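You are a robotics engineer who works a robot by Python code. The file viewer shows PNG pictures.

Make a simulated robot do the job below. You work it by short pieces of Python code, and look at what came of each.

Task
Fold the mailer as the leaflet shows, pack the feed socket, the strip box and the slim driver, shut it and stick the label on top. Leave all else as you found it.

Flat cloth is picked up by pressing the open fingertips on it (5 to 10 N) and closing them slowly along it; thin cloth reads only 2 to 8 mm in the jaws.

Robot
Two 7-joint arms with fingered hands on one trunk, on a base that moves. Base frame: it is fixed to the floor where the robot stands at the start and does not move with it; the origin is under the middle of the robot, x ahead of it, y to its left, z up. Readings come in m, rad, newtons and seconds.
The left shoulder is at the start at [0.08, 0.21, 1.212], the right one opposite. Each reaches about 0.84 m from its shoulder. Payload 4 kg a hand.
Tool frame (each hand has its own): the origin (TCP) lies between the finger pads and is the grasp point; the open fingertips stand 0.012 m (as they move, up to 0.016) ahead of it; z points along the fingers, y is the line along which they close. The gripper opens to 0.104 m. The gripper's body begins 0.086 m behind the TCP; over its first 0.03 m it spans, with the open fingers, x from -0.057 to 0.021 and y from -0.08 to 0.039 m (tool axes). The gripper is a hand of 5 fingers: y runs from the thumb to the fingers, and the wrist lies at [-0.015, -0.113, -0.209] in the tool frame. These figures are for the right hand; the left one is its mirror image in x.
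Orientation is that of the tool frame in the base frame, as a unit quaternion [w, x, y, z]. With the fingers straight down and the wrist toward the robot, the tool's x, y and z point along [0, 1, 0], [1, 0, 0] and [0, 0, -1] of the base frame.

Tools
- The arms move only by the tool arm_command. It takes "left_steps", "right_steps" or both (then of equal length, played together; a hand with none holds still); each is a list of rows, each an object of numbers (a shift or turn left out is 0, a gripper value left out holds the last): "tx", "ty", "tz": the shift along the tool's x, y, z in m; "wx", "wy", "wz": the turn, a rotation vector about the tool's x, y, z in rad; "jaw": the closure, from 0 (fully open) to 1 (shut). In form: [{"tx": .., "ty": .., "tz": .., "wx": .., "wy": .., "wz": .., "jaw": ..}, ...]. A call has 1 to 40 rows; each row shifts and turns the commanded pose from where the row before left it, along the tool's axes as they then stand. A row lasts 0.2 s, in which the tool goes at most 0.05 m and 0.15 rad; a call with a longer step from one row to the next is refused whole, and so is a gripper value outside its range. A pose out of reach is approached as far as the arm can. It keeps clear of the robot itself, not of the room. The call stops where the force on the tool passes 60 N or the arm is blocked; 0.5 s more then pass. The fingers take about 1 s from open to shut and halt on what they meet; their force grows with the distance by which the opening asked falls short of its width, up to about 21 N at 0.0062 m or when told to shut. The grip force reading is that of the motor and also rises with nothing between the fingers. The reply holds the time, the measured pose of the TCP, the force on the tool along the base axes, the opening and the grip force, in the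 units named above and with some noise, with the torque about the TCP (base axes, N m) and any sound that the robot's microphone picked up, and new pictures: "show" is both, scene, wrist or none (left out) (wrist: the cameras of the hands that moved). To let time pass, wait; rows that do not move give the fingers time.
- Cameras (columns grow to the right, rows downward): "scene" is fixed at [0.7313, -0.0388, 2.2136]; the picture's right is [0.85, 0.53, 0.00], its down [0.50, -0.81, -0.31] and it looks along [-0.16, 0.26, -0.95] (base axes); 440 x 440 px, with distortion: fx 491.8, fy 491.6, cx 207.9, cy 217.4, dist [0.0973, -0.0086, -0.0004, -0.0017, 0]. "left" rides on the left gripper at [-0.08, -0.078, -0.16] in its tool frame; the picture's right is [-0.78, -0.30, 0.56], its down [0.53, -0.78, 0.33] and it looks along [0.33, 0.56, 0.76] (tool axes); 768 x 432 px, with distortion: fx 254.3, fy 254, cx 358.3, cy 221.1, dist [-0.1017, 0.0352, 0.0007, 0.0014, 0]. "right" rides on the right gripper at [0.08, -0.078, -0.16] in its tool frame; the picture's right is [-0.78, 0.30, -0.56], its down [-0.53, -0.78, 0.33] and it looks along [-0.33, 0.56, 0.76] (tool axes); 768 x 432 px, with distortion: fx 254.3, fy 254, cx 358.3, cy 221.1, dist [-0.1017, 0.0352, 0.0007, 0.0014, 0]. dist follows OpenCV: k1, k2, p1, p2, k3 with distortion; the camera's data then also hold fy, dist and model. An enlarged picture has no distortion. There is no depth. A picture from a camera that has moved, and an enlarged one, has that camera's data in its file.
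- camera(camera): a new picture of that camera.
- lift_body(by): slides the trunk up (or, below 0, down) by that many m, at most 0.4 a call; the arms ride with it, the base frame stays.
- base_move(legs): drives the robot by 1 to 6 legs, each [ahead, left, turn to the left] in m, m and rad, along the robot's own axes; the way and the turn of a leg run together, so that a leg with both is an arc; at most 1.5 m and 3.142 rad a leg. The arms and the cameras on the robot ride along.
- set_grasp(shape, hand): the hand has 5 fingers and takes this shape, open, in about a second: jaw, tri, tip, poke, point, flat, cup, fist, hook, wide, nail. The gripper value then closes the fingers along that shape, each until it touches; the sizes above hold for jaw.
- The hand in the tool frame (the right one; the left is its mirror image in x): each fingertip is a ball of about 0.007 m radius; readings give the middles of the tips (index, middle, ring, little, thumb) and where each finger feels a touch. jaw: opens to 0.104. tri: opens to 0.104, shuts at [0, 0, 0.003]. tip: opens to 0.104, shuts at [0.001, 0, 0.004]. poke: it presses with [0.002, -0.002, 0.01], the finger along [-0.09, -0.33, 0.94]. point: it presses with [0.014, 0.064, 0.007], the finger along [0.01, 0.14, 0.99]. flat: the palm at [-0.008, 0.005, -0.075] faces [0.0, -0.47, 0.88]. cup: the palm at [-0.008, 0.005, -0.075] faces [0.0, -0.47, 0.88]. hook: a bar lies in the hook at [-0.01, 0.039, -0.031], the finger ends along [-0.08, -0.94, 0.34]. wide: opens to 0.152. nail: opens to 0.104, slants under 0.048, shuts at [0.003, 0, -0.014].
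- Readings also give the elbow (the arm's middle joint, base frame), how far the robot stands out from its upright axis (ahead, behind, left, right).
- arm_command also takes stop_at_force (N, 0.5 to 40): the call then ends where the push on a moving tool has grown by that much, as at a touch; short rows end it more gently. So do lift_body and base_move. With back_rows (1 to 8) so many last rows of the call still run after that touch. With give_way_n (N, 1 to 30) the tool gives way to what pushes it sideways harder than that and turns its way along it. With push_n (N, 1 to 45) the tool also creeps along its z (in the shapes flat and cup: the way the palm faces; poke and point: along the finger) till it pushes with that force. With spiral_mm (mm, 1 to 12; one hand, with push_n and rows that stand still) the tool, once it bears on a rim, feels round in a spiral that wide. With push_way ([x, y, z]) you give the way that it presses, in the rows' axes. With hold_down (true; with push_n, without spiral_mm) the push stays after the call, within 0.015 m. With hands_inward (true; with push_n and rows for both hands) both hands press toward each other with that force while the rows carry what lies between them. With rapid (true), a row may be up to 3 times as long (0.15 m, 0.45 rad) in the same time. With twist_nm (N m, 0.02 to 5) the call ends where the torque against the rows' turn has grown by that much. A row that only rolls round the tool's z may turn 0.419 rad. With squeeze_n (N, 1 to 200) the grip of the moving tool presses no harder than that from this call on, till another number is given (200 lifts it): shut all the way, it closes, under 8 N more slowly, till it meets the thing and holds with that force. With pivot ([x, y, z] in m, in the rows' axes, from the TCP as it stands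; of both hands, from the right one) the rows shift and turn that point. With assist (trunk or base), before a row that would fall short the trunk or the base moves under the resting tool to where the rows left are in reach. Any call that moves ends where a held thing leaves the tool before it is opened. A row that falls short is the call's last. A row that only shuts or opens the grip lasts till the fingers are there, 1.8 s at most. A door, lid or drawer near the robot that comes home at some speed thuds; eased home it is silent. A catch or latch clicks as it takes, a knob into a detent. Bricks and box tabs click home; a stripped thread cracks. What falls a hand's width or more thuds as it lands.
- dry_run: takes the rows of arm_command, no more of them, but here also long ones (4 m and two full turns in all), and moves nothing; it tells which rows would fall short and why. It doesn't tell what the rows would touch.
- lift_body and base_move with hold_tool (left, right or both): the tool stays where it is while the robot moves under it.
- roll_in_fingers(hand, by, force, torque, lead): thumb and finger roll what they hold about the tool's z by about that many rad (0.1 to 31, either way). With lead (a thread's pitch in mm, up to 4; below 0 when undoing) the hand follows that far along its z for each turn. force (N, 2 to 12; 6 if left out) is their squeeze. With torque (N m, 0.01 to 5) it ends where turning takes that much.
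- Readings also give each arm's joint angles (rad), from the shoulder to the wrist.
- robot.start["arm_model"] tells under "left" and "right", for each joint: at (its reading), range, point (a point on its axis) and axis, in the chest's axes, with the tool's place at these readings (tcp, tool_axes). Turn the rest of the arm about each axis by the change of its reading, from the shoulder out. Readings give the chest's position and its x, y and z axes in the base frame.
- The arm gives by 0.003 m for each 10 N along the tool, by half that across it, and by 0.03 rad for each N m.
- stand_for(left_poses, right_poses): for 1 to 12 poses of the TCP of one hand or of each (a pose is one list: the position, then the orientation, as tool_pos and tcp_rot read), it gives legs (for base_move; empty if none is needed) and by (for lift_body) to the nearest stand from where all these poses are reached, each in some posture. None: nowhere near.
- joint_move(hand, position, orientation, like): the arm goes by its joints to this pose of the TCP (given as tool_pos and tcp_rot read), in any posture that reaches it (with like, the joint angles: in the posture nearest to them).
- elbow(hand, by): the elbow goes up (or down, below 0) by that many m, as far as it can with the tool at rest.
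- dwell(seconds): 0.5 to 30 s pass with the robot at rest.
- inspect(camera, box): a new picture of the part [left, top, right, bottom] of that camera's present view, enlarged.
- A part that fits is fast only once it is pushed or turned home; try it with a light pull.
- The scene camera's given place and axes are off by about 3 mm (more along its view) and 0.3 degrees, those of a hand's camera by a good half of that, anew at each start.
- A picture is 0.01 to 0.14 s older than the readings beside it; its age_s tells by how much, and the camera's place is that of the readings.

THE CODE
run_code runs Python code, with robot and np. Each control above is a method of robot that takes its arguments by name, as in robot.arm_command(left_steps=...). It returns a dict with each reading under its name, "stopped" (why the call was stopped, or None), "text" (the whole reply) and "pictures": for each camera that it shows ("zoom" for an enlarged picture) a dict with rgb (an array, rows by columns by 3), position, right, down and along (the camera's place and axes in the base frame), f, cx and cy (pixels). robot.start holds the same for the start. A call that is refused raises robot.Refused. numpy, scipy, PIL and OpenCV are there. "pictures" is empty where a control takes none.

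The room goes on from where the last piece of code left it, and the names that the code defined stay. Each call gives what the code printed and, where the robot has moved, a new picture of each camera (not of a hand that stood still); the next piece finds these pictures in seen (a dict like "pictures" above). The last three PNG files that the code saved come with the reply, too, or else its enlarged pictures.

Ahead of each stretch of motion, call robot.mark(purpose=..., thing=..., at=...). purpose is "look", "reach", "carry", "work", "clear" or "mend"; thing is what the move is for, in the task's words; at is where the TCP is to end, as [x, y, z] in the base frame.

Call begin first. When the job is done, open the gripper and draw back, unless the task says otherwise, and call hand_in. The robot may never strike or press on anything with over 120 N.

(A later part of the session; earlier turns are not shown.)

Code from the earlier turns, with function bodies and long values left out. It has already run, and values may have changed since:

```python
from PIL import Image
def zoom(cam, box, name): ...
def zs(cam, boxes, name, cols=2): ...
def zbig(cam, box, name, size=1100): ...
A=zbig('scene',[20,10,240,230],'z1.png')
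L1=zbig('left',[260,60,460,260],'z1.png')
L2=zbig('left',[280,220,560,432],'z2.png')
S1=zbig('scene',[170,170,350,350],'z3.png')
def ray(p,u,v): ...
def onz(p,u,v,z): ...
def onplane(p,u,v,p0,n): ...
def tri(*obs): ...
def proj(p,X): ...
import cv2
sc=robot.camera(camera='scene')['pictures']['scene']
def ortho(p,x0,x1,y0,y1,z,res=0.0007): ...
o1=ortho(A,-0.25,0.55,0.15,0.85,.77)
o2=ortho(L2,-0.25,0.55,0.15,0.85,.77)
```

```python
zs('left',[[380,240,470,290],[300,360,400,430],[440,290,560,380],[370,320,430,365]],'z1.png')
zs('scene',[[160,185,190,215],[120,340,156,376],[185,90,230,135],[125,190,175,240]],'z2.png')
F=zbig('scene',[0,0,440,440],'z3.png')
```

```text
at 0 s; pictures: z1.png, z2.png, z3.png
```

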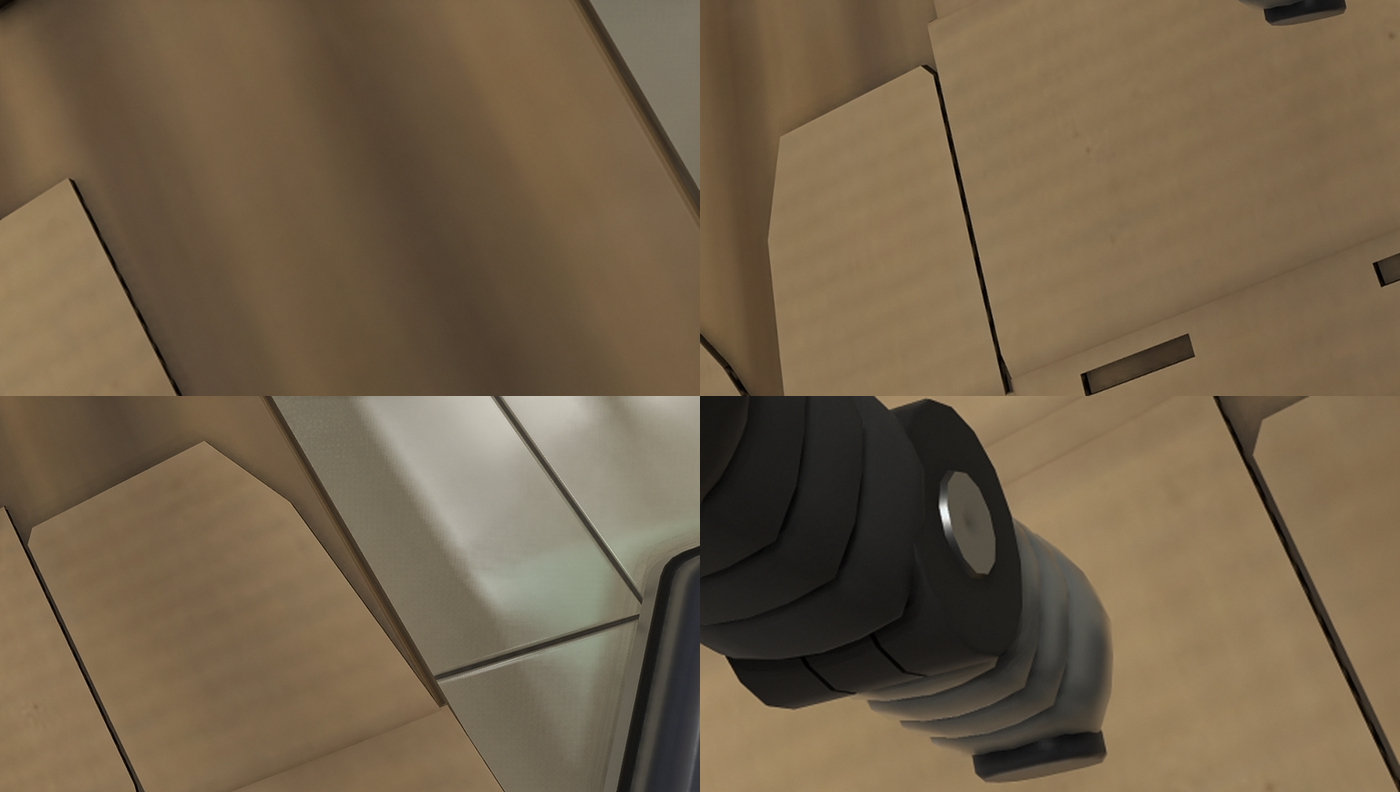

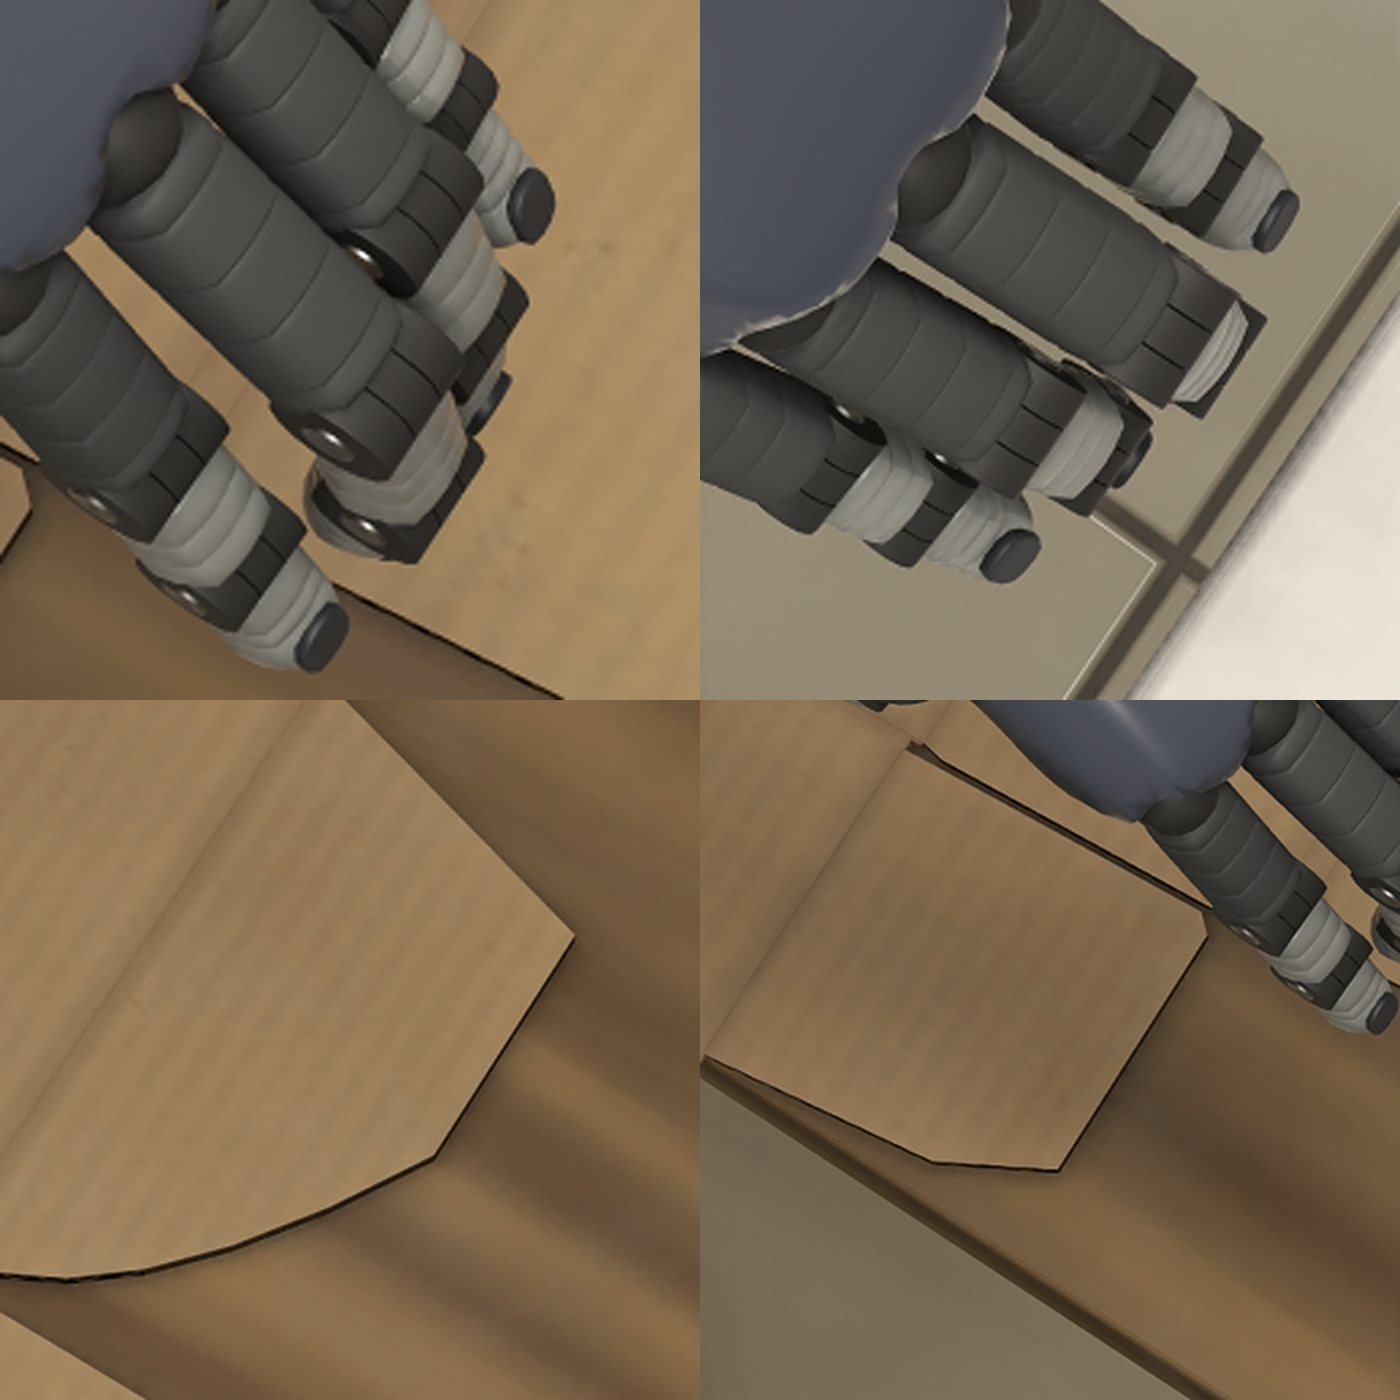

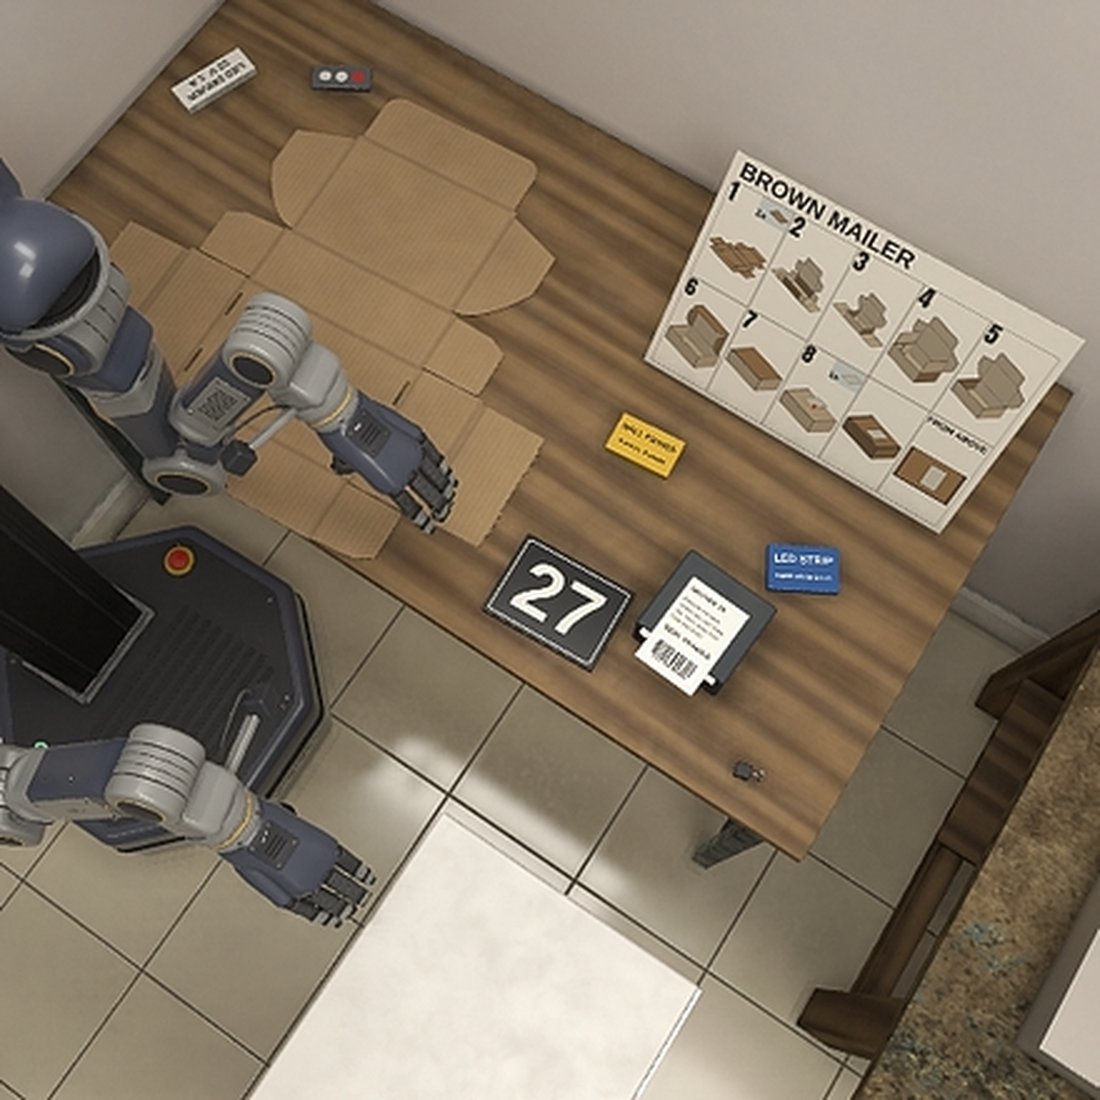

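```python
R1=zbig('right',[0,0,768,432],'z1.png')
Lf=zbig('left',[0,0,768,432],'z2.png')
zt=0.775
for n,(u,v) in dict(tabFL=(45,195),tabBL=(222,2),tabFR=(803,859),tabBR=(1072,393),tabback=(375,2),front=(330,552),driver=(215,80),remote=(341,77),fix=(646,446),strip=(803,568),sock=(746,770),leafL=(644,357),leafR=(940,532),p27a=(528,536),p27b=(484,608),p27c=(594,668),p27d=(635,596)).items():
    print(n,onz(F,u,v,zt))
for n,(u,v) in dict(legL=(165,502),legR=(703,862),wallfloor=(110,540),wallback=(990,630),oleg=(810,1020),oleg2=(985,705),base1=(330,720),base2=(295,590)).items():
    print(n,onz(F,u,v,0))
```

```text
tabFL [-0.307  0.433  0.775]
tabBL [-0.2929  0.8104  0.775 ]
tabFR [0.9493 0.2083 0.775 ]
tabBR [0.9678 0.8908 0.775 ]
tabback [-0.1108  0.9242  0.775 ]
front [0.2965 0.2244 0.775 ]
driver [-0.2238  0.6996  0.775 ]
remote [-0.08    0.7953  0.775 ]
fix [0.5501 0.5452 0.775 ]
strip [0.7893 0.5086 0.775 ]
sock [0.8476 0.2612 0.775 ]
leafL [0.4866 0.649  0.775 ]
leafR [0.9086 0.6368 0.775 ]
p27a [0.4881 0.3681 0.775 ]
p27b [0.4913 0.2639 0.775 ]
p27c [0.6395 0.2709 0.775 ]
p27d [0.636  0.3717 0.775 ]
legL [-0.2567  0.2831  0.    ]
legR [0.9234 0.246  0.    ]
wallfloor [-0.2981  0.1687  0.    ]
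wallback [1.1643 0.8795 0.    ]
oleg [1.1985 0.1185 0.    ]
oleg2 [1.2162 0.7498 0.    ]
base1 [0.2405 0.1084 0.    ]
base2 [0.0494 0.2719 0.    ]
at 0 s; pictures: z1.png, z2.png
```

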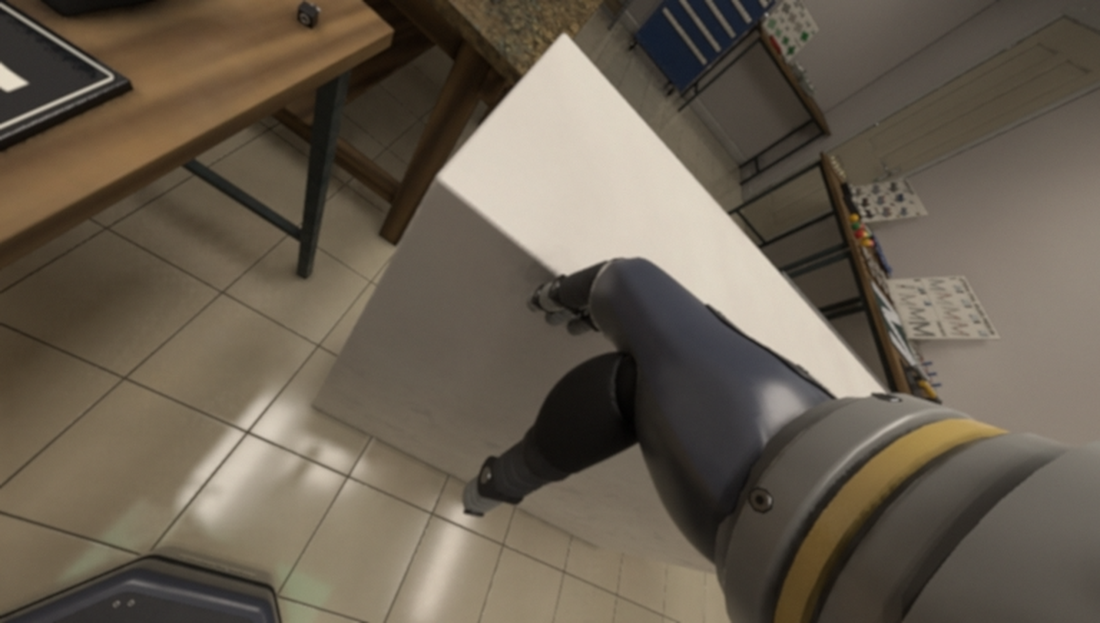

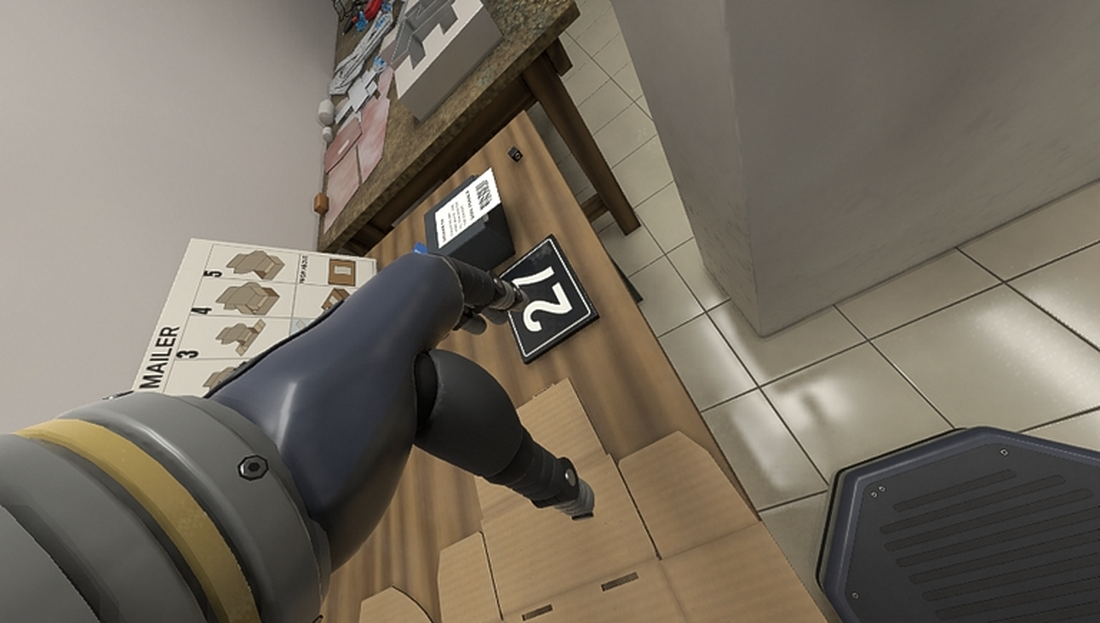

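```python
print('block top NW',tri((R1,438,176),(F,447,813)))
print('block top NE',tri((R1,564,33),(F,700,989)))
print('block foot',onz(R1,312,405,0),onz(Lf,762,338,0), onz(R1,715,572,0), onz(Lf,1099,180,0))
print('table corner',tri((R1,392,31),(Lf,524,110)), tri((R1,392,31),(F,803,859)))
print('plate corner',tri((R1,131,83),(L1,602,316)))
print('socket',tri((R1,308,13),(L1,522,141)))
print('leg',onz(R1,303,277,0))
print(robot.start['text'][:300])
```

```text
block top NW (array([0.6013, 0.0317, 0.9397]), [0.0008, 0.0008])
block top NE (array([0.897 , 0.0219, 0.9441]), [0.0016, 0.0016])
block foot [0.5939 0.0281 0.    ] [0.589  0.0287 0.    ] [ 0.6648 -1.8101  0.    ] [ 0.5614 -0.663   0.    ]
table corner (array([0.9261, 0.2039, 0.7854]), [0.0001, 0.0001]) (array([0.9495, 0.2109, 0.7704]), [0.0018, 0.0018])
plate corner (array([0.6298, 0.2631, 0.7887]), [0.0003, 0.0003])
socket (array([0.8303, 0.2546, 0.7925]), [0.0011, 0.0011])
leg [0.898  0.2537 0.    ]
clock: 0.0
left_tool_pos: [0.3605, 0.2766, 0.9706]
left_tcp_rot: [-0.001, 0.707, 0.707, -0.001]
left_wrist_force: [-0.9, 0.4, -0.2]
left_wrist_torque: [-0.03, 0.01, 0.01]
left_gripper_width: 0.1035
left_gripper_force: 0.1
left_shape: jaw
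left_fingertips: [[-0.0061, 0.0582, 0.0032], [0.0105, 0.059, 0
at 0 s; pictures: none, as the robot has not moved
```

```python
from scipy.spatial.transform import Rotation as Rot
from PIL import ImageDraw
def q2R(q): return Rot.from_quat([q[1],q[2],q[3],q[0]]).as_matrix()
def R2q(R):
    q=Rot.from_matrix(R).as_quat(); return [float(q[3]),float(q[0]),float(q[1]),float(q[2])]
st=dict(robot.start)
def pose(h,s=None):
    s=s or st
    return np.array(s[h+'_tool_pos'],float),q2R(s[h+'_tcp_rot'])
def tips(h,s=None):
    s=s or st
    p,R=pose(h,s); return p+np.array(s[h+'_fingertips'])@R.T
def draw(p,pts,name,r=None,col=(255,0,0)):
    im=Image.fromarray(p['rgb']); d=ImageDraw.Draw(im)
    for X in pts:
        u,v=proj(p,X); rr=3 if r is None else r*p['f']/((np.array(X)-p['position'])@p['along'])
        d.ellipse([u-rr,v-rr,u+rr,v+rr],outline=col,width=2)
    im.save(name)
Z1=zbig('scene',[140,180,190,230],'z1.png'); draw(Z1,tips('left'),'z1.png',.007)
Z2=zbig('scene',[110,330,160,380],'z2.png'); draw(Z2,tips('right'),'z2.png',.007)
Z3=zbig('left',[290,170,450,380],'z3.png'); draw(Z3,tips('left'),'z3.png',.007)
```

```text
at 0 s; pictures: z1.png, z2.png, z3.png
```

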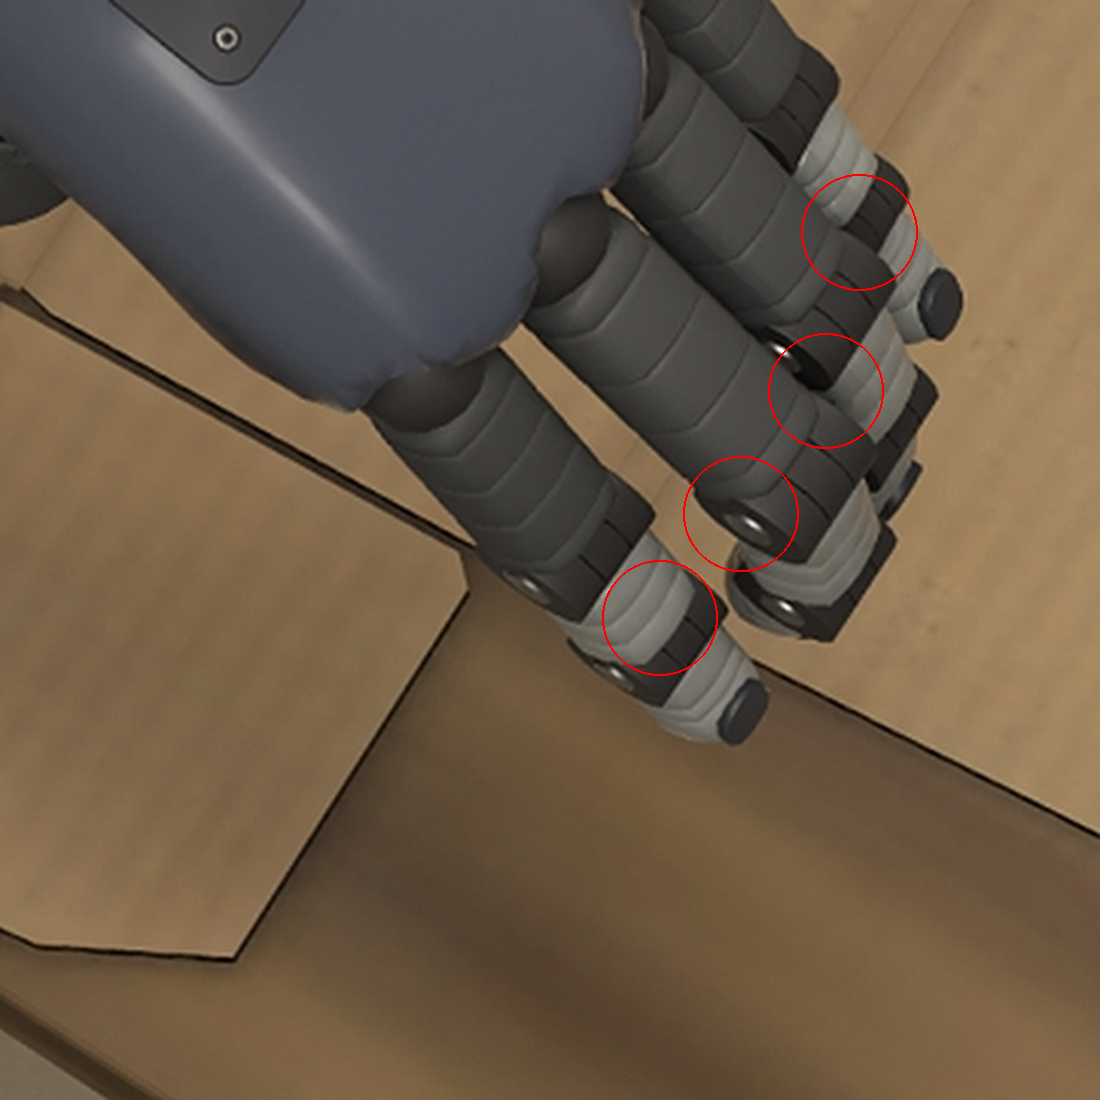

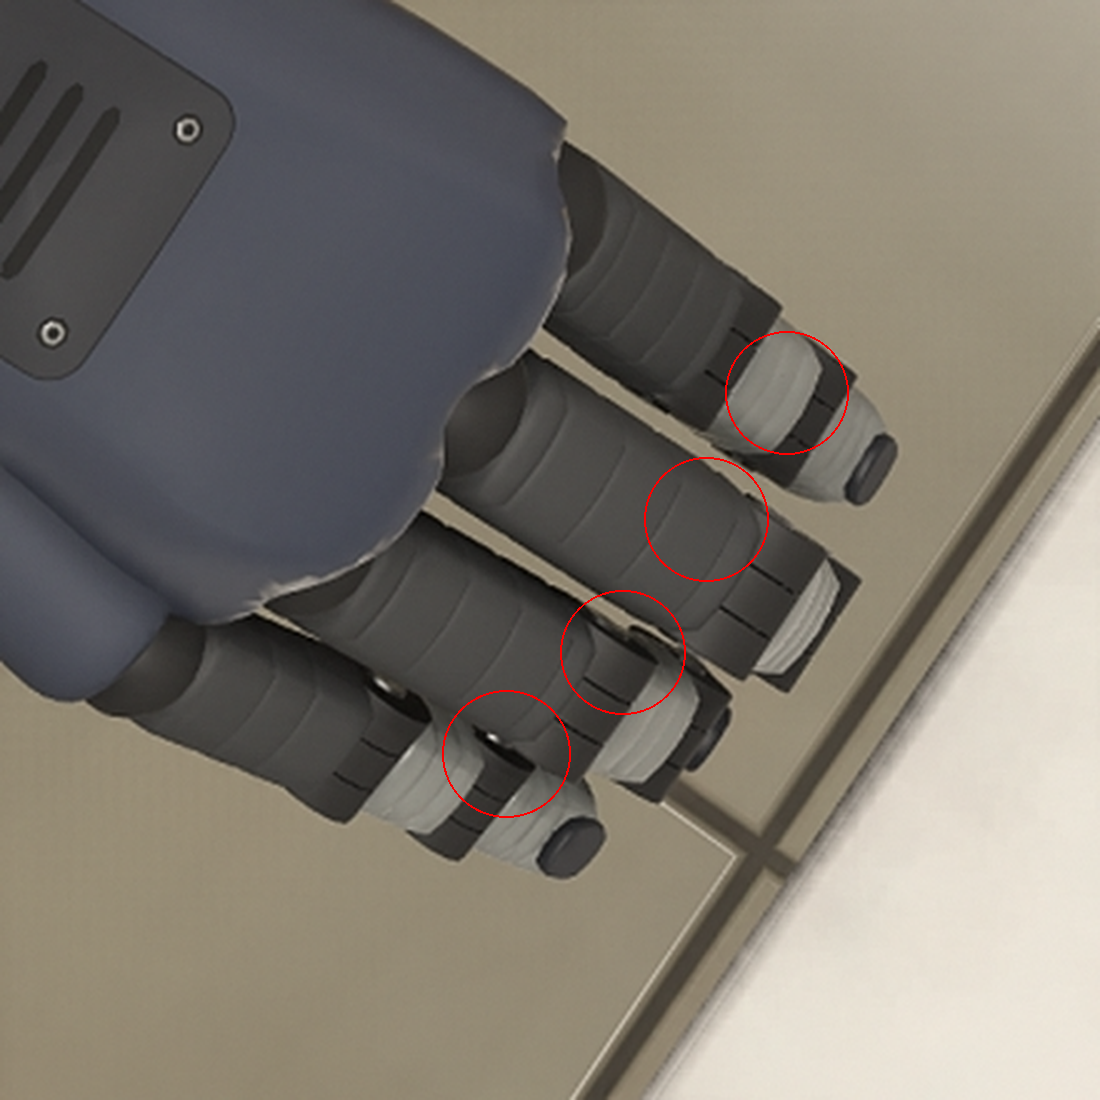

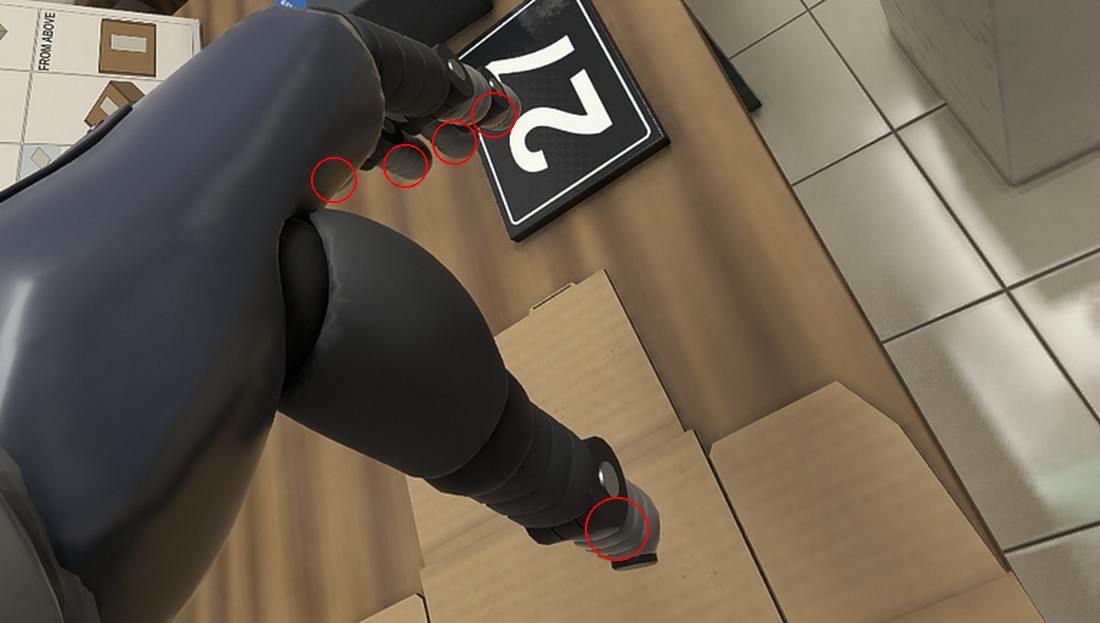

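```python
from scipy.optimize import least_squares
AM=robot.start['arm_model']
def fk(h,q):
    m=AM[h]; R=np.eye(3); t=np.zeros(3); pts=[]
    for i in range(7):
        p=R@np.array(m['point'][i])+t; a=R@np.array(m['axis'][i]); a=a/np.linalg.norm(a); pts.append(p)
        Ri=Rot.from_rotvec(a*(q[i]-m['at'][i])).as_matrix()
        R=Ri@R; t=Ri@(t-p)+p
    return R@np.array(m['tcp'])+t, R@np.array(m['tool_axes']).T, np.array(pts)
def Rz(a): return Rot.from_rotvec([0,0,np.radians(a)]).as_matrix()
def Rx(a): return Rot.from_rotvec([np.radians(a),0,0]).as_matrix()
def Ry(a): return Rot.from_rotvec([0,np.radians(a),0]).as_matrix()
RD=np.array([[-1,0,0],[0,1,0],[0,0,-1.]])   # fingers down, wrist toward a robot that faces +y
def ori(yaw=0,pitch=0,roll=0):
    "yaw about vertical (left +); pitch raises the finger axis forward; roll about the forward axis"
    return Rz(yaw)@Ry(roll)@Rx(pitch)@RD
def ik(h,P,R,chest,Rc,q0=None,w=0.002):
    m=AM[h]; lo=np.array(m['range'])[:,0]+.02; hi=np.array(m['range'])[:,1]-.02
    Pc=Rc.T@(np.array(P)-chest); Rl=Rc.T@R
    q0=np.clip(np.array(m['at'] if q0 is None else q0,float),lo+1e-3,hi-1e-3)
    def res(q):
        p,r,_=fk(h,q); return np.r_[p-Pc,0.2*Rot.from_matrix(r@Rl.T).as_rotvec(),w*(q-q0)]
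    s=least_squares(res,q0,bounds=(lo,hi)); p,r,pts=fk(h,s.x)
    return s.x,float(np.linalg.norm(res(s.x)[:6])),pts@Rc.T+chest
for (X0,Y0,Zc) in [(0.17,-0.08,1.27),(0.17,-0.08,1.33),(0.17,-0.14,1.3)]:
    print(X0,Y0,Zc)
    ch=np.array([X0,Y0,Zc]);Rc=Rz(90)
    for n,h,P,R in [('hold','left',(0.05,0.42,0.8),ori(-15)),('hold2','left',(0.06,0.23,0.8),ori(-15)),('front','right',(0.19,0.24,0.82),ori(20,55)),
                    ('lid','right',(0.25,0.51,0.88),Rz(-15)@np.array([[0,0,-1],[1,0,0],[0,-1,0.]])),('lid2','right',(0.25,0.36,0.95),Rz(-15)@np.array([[0,0,-1],[0,1,0],[1,0,0.]])),
                    ('rwall','right',(0.22,0.27,0.83),ori(90)),('lwall','left',(0.0,0.27,0.83),ori(-90)),
                    ('driver','left',(-0.22,0.69,0.8),ori(-10,15)),('sock','right',(0.83,0.255,0.8),ori(-20)),('strip','right',(0.78,0.5,0.8),ori(-30))]:
        q,e,pts=ik(h,P,R,ch,Rc); print('  ',n,round(e,4),q.round(2),'elbow',pts[3].round(2),'wrist',pts[5].round(2))
print(robot.dry_run(right_steps=[dict(tz=-0.05)])['text'])
```

```text
0.17 -0.08 1.27
   hold 0.0 [-0.06  0.14 -0.1   1.49  0.09 -0.99 -0.13] elbow [-0.04  0.02  0.97] wrist [0.01 0.31 1.01]
   hold2 0.0001 [ 0.08 -0.54 -0.27  1.98 -0.06 -0.82 -0.13] elbow [-0.03 -0.17  1.02] wrist [0.02 0.12 1.01]
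   front 0.0001 [-0.01 -0.61 -0.35  1.39 -0.07  0.78 -0.14] elbow [ 0.39 -0.19  1.03] wrist [0.29 0.02 0.85]
   lid 0.0 [-0.12  0.63  0.57  0.87  0.6  -1.52  1.43] elbow [0.35 0.16 1.02] wrist [0.45 0.44 0.99]
   lid2 0.0001 [ 0.49 -0.26 -0.2   1.59  1.68 -0.97 -0.28] elbow [ 0.34 -0.09  0.98] wrist [0.42 0.2  0.94]
   rwall 0.0001 [-0.05  0.06 -0.12  1.68  0.64 -1.6  -1.34] elbow [ 0.38 -0.    0.97] wrist [0.33 0.29 1.04]
   lwall 0.0 [ 0.2   0.08  0.05  1.66  0.65 -1.86 -1.67] elbow [-0.04  0.    0.97] wrist [-0.11  0.28  1.04]
   driver 0.0443 [ 0.35  1.05  0.47  0.05  0.63 -0.4  -1.41] elbow [-0.12  0.24  1.11] wrist [-0.23  0.49  0.98]
   sock 0.0001 [ 1.09  0.6   0.3   0.92  0.4  -1.17 -1.12] elbow [0.51 0.07 1.01] wrist [0.81 0.14 1.01]
   strip 0.0003 [ 0.73  1.01  0.04  0.2   0.19 -0.59 -0.36] elbow [0.54 0.18 1.09] wrist [0.74 0.39 1.01]
0.17 -0.08 1.33
   hold 0.0 [-0.06  0.13 -0.09  1.3   0.1  -0.79 -0.15] elbow [-0.04  0.02  1.03] wrist [0.01 0.31 1.01]
   hold2 0.0001 [ 0.13 -0.51 -0.27  1.77 -0.02 -0.63 -0.19] elbow [-0.02 -0.17  1.08] wrist [0.02 0.12 1.01]
   front 0.0001 [-1.53 -0.34  0.08  1.09 -1.93 -1.27  2.47] elbow [ 0.5  -0.01  1.05] wrist [0.28 0.02 0.85]
   lid 0.0001 [-0.05  0.66  0.56  0.6   0.6  -1.37  1.27] elbow [0.36 0.17 1.08] wrist [0.45 0.44 0.99]
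   lid2 0.0001 [ 0.53 -0.21 -0.23  1.35  1.81 -1.01 -0.51] elbow [ 0.34 -0.07  1.04] wrist [0.42 0.2  0.94]
   rwall 0.0001 [-0.06  0.03 -0.11  1.5   0.64 -1.44 -1.46] elbow [ 0.38 -0.01  1.03] wrist [0.33 0.29 1.04]
   lwall 0.0001 [ 0.19  0.05  0.06  1.48  0.62 -1.69 -1.8 ] elbow [-0.04 -0.01  1.03] wrist [-0.11  0.28  1.04]
   driver 0.072 [ 0.34  0.96  0.56  0.05  0.75 -0.32 -1.62] elbow [-0.11  0.23  1.15] wrist [-0.21  0.47  1.  ]
   sock 0.0001 [ 1.13  0.62  0.28  0.68  0.46 -0.98 -1.24] elbow [0.52 0.07 1.07] wrist [0.81 0.14 1.01]
   strip 0.0199 [ 0.72  0.98  0.09  0.05  0.22 -0.37 -0.44] elbow [0.54 0.18 1.15] wrist [0.72 0.38 1.01]
0.17 -0.14 1.3
   hold 0.0 [-0.09  0.33 -0.04  1.17  0.12 -0.86 -0.17] elbow [-0.03  0.02  1.01] wrist [0.01 0.31 1.01]
   hold2 0.0001 [ 0.04 -0.31 -0.24  1.76 -0.01 -0.83 -0.1 ] elbow [-0.04 -0.17  1.02] wrist [0.02 0.12 1.01]
   front 0.0001 [ 0.01 -0.39 -0.37  1.21 -0.03  0.76 -0.12] elbow [ 0.39 -0.19  1.03] wrist [0.29 0.02 0.85]
   lid 0.0002 [ 0.08  0.94  0.51  0.19  0.54 -1.24  1.24] elbow [0.39 0.17 1.11] wrist [0.45 0.44 0.99]
   lid2 0.0001 [ 0.16 -0.04 -0.    1.32  1.83 -0.86 -0.38] elbow [ 0.38 -0.09  1.  ] wrist [0.42 0.2  0.94]
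   rwall 0.0001 [-0.02  0.24 -0.15  1.38  0.67 -1.51 -1.41] elbow [ 0.38 -0.01  1.  ] wrist [0.33 0.29 1.04]
   lwall 0.0001 [ 0.2   0.25  0.01  1.36  0.64 -1.74 -1.71] elbow [-0.05 -0.01  1.01] wrist [-0.11  0.28  1.04]
   driver 0.1022 [ 0.3   1.03  0.5   0.05  0.71 -0.27 -1.49] elbow [-0.1   0.18  1.13] wrist [-0.2   0.43  1.01]
   sock 0.0001 [ 1.03  0.69  0.23  0.66  0.42 -0.96 -1.07] elbow [0.53 0.03 1.06] wrist [0.81 0.14 1.01]
   strip 0.0415 [ 0.65  1.05  0.02  0.05  0.14 -0.36 -0.25] elbow [0.53 0.14 1.13] wrist [0.7  0.36 1.01]
every row is in reach
right fingertips at the last pose, as now bent (base frame): [[0.562, -0.062, 0.992], [0.563, -0.079, 0.991], [0.563, -0.096, 0.995], [0.561, -0.111, 1.014], [0.445, -0.068, 0.993]]
at 0 s; pictures: scene
```

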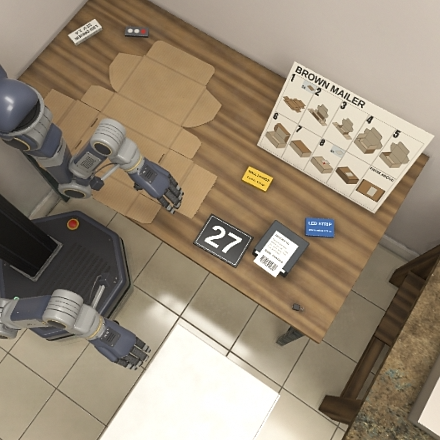

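```python
LOG=[]
def upd(r,quiet=False):
    global st
    for k,v in r.items():
        if k not in('pictures','text'): st[k]=v
    LOG.append({k:v for k,v in r.items() if k!='pictures'})
    if not quiet: brief(r)
    return r
def brief(r):
    s='t=%s stopped=%s'%(r.get('clock'),r.get('stopped'))
    for h in('left','right'):
        if h+'_tool_pos' in r:
            s+='\n  %s p=%s F=%s w=%s g=%s elbow=%s'%(h[0],r[h+'_tool_pos'],r.get(h+'_wrist_force'),r.get(h+'_gripper_width'),r.get(h+'_gripper_force'),r.get(h+'_elbow'))
    std=('clock','_tool_pos','_tcp_rot','_wrist_force:','_wrist_torque:','_gripper_width','_gripper_force','_shape:','_fingertips:','joint angles','_elbow:','trunk travel','robot x','stands out','chest position','chest axes')
    for l in r['text'].split('\n'):
        if not any(k in l[:32] for k in std): s+='\n  > '+l
    print(s)
def leg(x0,y0,h0,x1,y1,h1):
    th=h1-h0; d=Rz(-np.degrees(h0))[:2,:2]@np.array([x1-x0,y1-y0])
    M=np.eye(2) if abs(th)<1e-4 else np.array([[np.sin(th),-(1-np.cos(th))],[1-np.cos(th),np.sin(th)]])/th
    a=np.linalg.solve(M,d); return [float(a[0]),float(a[1]),float(th)]
robot.mark(purpose='reach',thing='mailer',at=[-0.115,0.24,1.03])
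upd(robot.lift_body(by=0.06))
legs=[leg(0,0,-0.003,0.08,-0.04,0.45),leg(0.08,-0.04,0.45,0.16,-0.12,np.pi/2)]
print(legs)
r=upd(robot.base_move(legs=legs)); print(r['text'])
```

```text
t=1.3 stopped=None
  l p=[0.3618, 0.2759, 1.0302] F=[0.3, -0.1, 0.5] w=0.1035 g=0.0 elbow=[0.1218, 0.2199, 0.9756]
  r p=[0.5046, -0.0682, 1.0033] F=[-0.1, 0.5, 1.0] w=0.1036 g=0.0 elbow=[0.2048, -0.1882, 1.0002]
[[0.06973922559687046, -0.05722465917309999, 0.453], [-0.026612836816460185, -0.11627654296005192, 1.1207963267948966]]
t=5.9 stopped=None
  l p=[-0.1202, 0.2423, 1.0313] F=[0.2, 0.5, 0.0] w=0.1035 g=0.0 elbow=[-0.0616, 0.0056, 0.9748]
  r p=[0.2216, 0.3875, 1.004] F=[0.7, -0.1, 0.2] w=0.1036 g=0.0 elbow=[0.3435, 0.0882, 1.0011]
clock: 5.9
left_tool_pos: [-0.1202, 0.2423, 1.0313]
left_tcp_rot: [0.0, -0.004, 1.0, -0.002]
left_wrist_force: [0.2, 0.5, 0.0]
left_wrist_torque: [0.0, 0.0, -0.02]
left_gripper_width: 0.1035
left_gripper_force: 0.0
left_shape: jaw
left_fingertips: [[-0.0061, 0.0582, 0.0032], [0.0105, 0.059, 0.0039], [0.0284, 0.06, 0.0002], [0.0426, 0.0568, -0.0182], [0.0005, -0.0594, 0.0027]]
left_joint angles: [0.283, 0.222, 0.18, 2.374, 0.26, -1.991, -0.29]
left_elbow: [-0.0616, 0.0056, 0.9748]
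right_tool_pos: [0.2216, 0.3875, 1.004]
right_tcp_rot: [0.001, -0.004, 1.0, -0.002]
right_wrist_force: [0.7, -0.1, 0.2]
right_wrist_torque: [-0.02, -0.03, 0.03]
right_gripper_width: 0.1036
right_gripper_force: 0.0
right_shape: jaw
right_fingertips: [[0.0052, 0.0587, 0.0035], [-0.0111, 0.0587, 0.0044], [-0.0278, 0.0594, 0.0003], [-0.0427, 0.0572, -0.0194], [0.0004, -0.059, 0.0026]]
right_joint angles: [-0.208, 0.506, -0.23, 1.806, -0.152, -1.71, 0.375]
right_elbow: [0.3435, 0.0882, 1.0011]
trunk travel left (down, up): [-0.647, 0.193]
robot x, y, heading: [0.1595, -0.1171, 1.587]
stands out: [0.582, 0.27, 0.339, 0.286]
chest position: [0.1582, -0.1146, 1.2716]
chest axes: [[-0.0081, 1.0, -0.0025], [-1.0, -0.0081, -0.0007], [-0.0008, 0.0025, 1.0]]
at 6 s; pictures: scene, right, left
```

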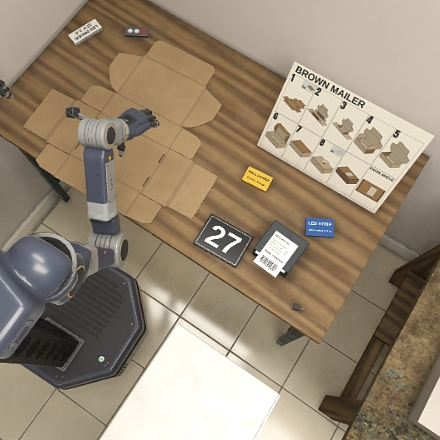

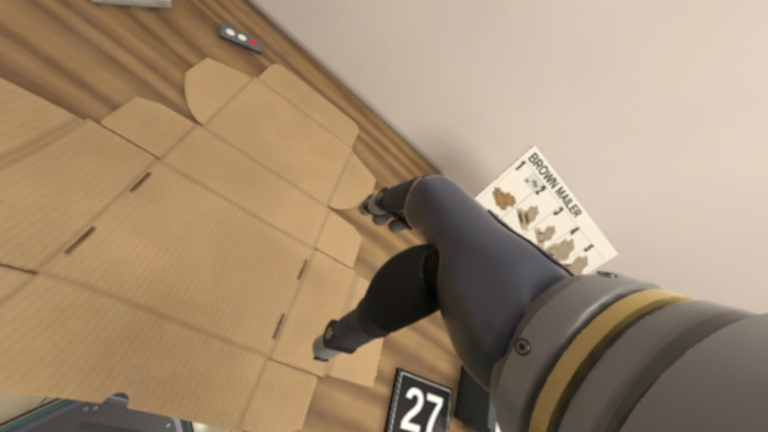

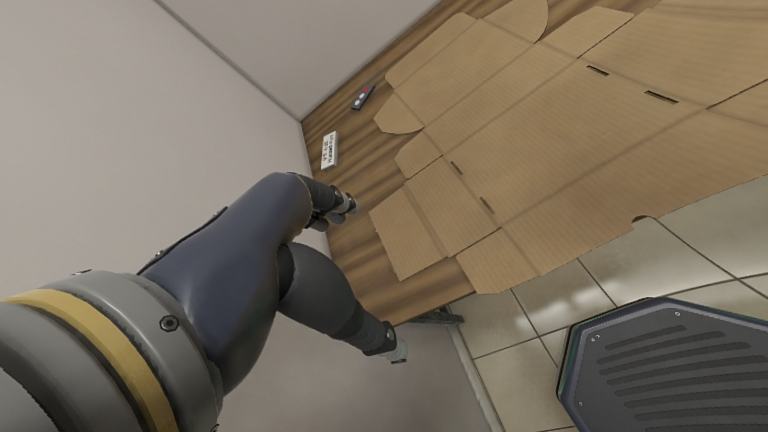

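```python
La=zbig('left',[340,0,620,300],'z1.png',1400)
Ra=zbig('right',[0,30,400,432],'z2.png',1400)
Sa=zbig('scene',[15,25,230,240],'z3.png',1200)
Lb=zbig('left',[450,0,768,240],'t.png',1400)
Rb=zbig('right',[150,40,400,240],'t.png',1400)
Rc_=zbig('right',[200,220,420,432],'t.png',1400)
Lc=zbig('left',[350,50,500,160],'t.png',1400)
Ld=zbig('left',[350,140,560,310],'t.png',1400)
```

```text
at 6 s; pictures: z2.png, z3.png, t.png
```

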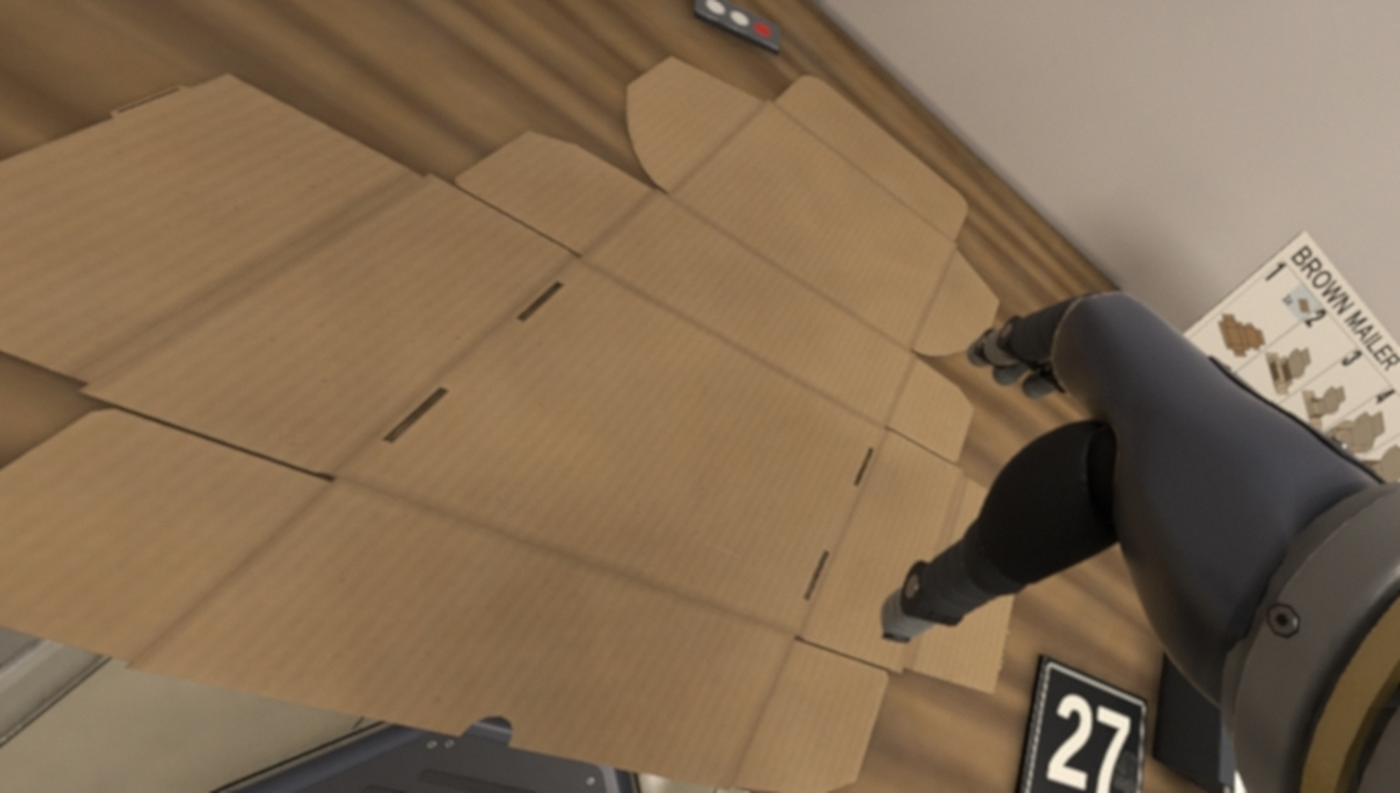

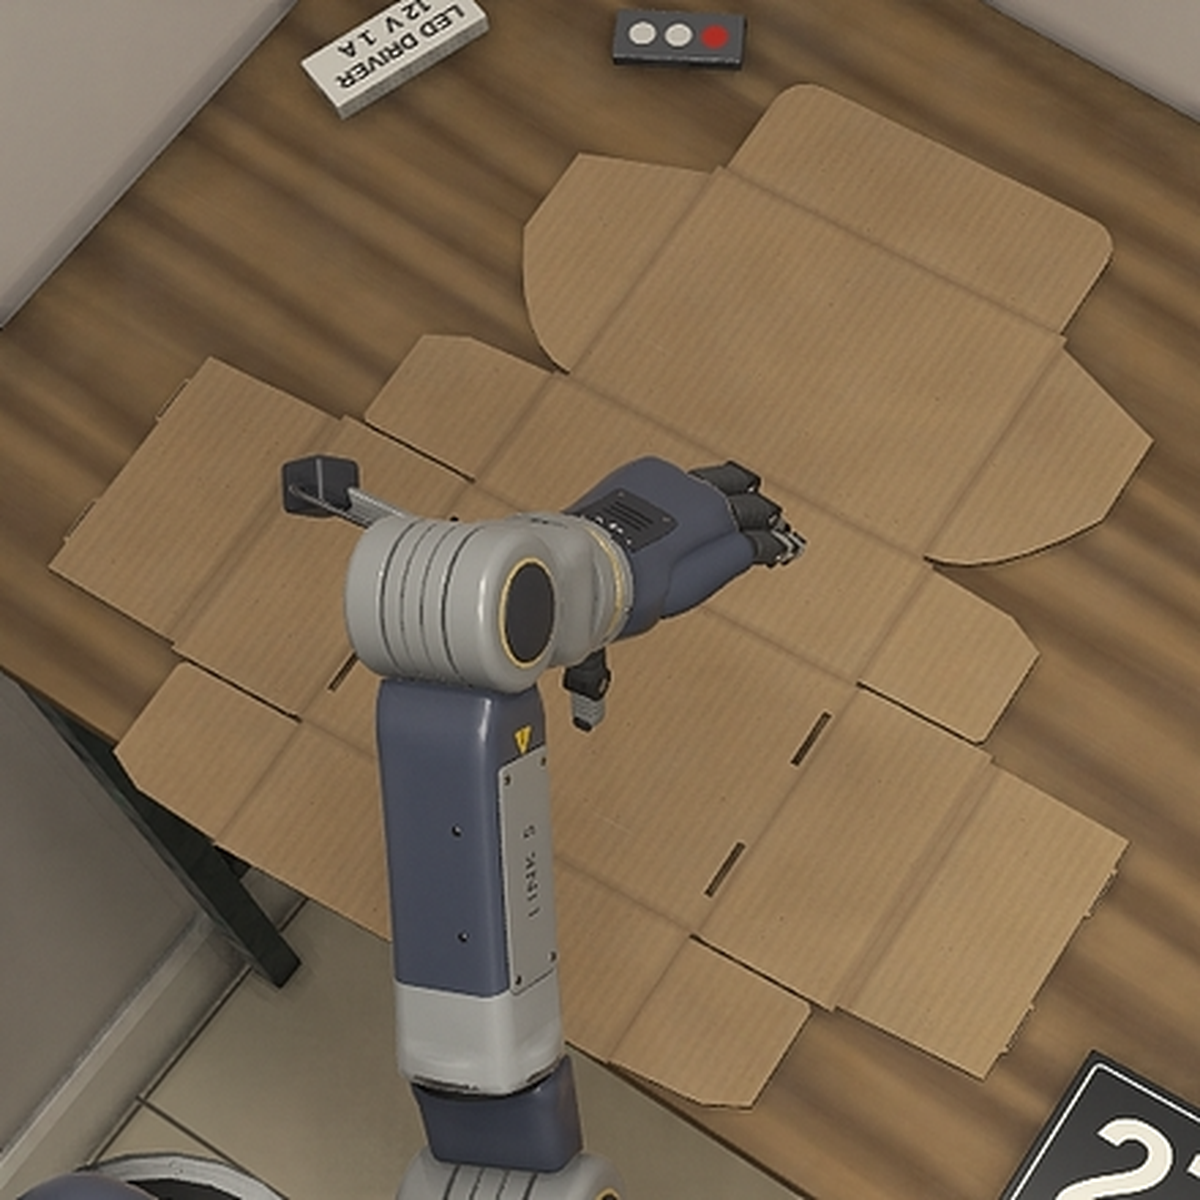

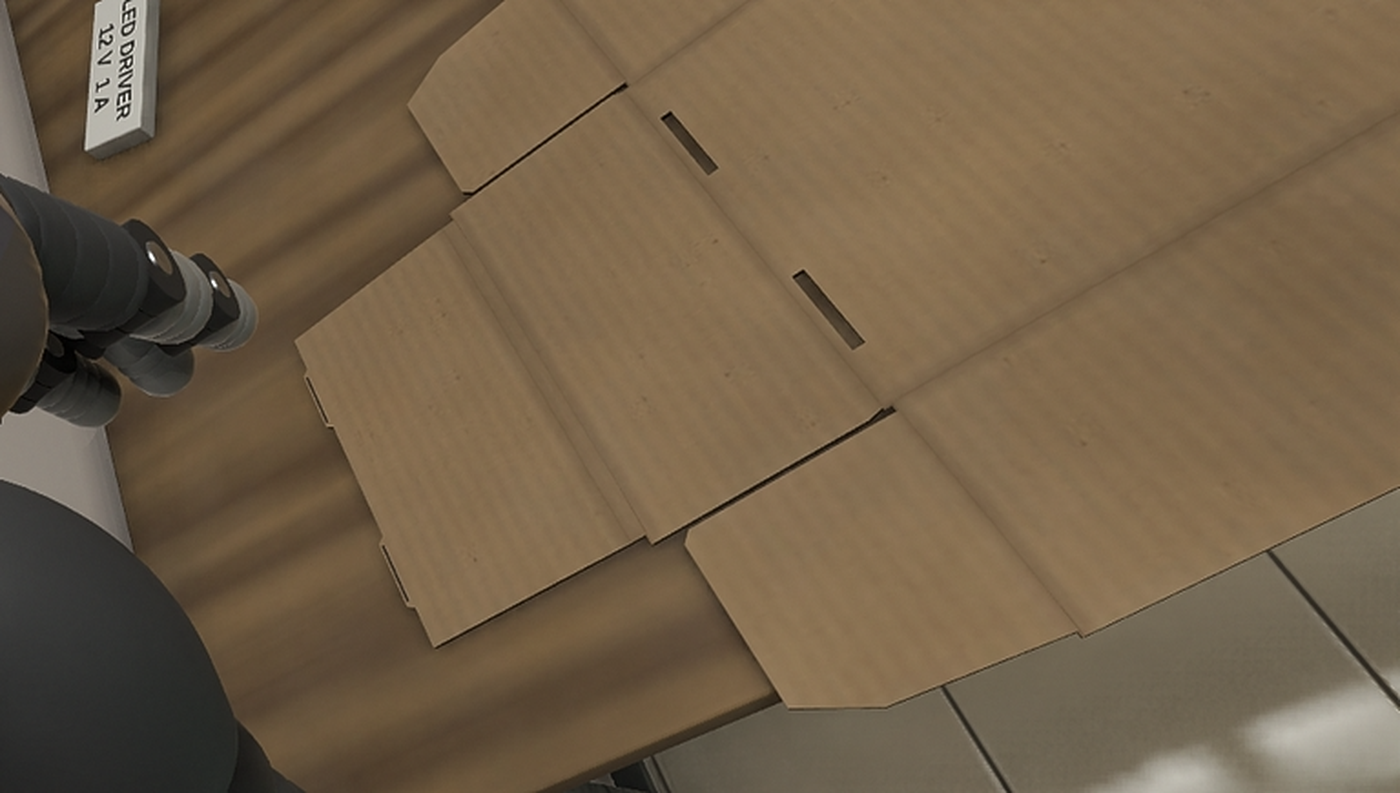

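```python
Image.fromarray(Lb['rgb']).save('z1.png');Image.fromarray(Lc['rgb']).save('z2.png');Image.fromarray(Rb['rgb']).save('z3.png')
```

```text
at 6 s; pictures: z1.png, z2.png, z3.png
```

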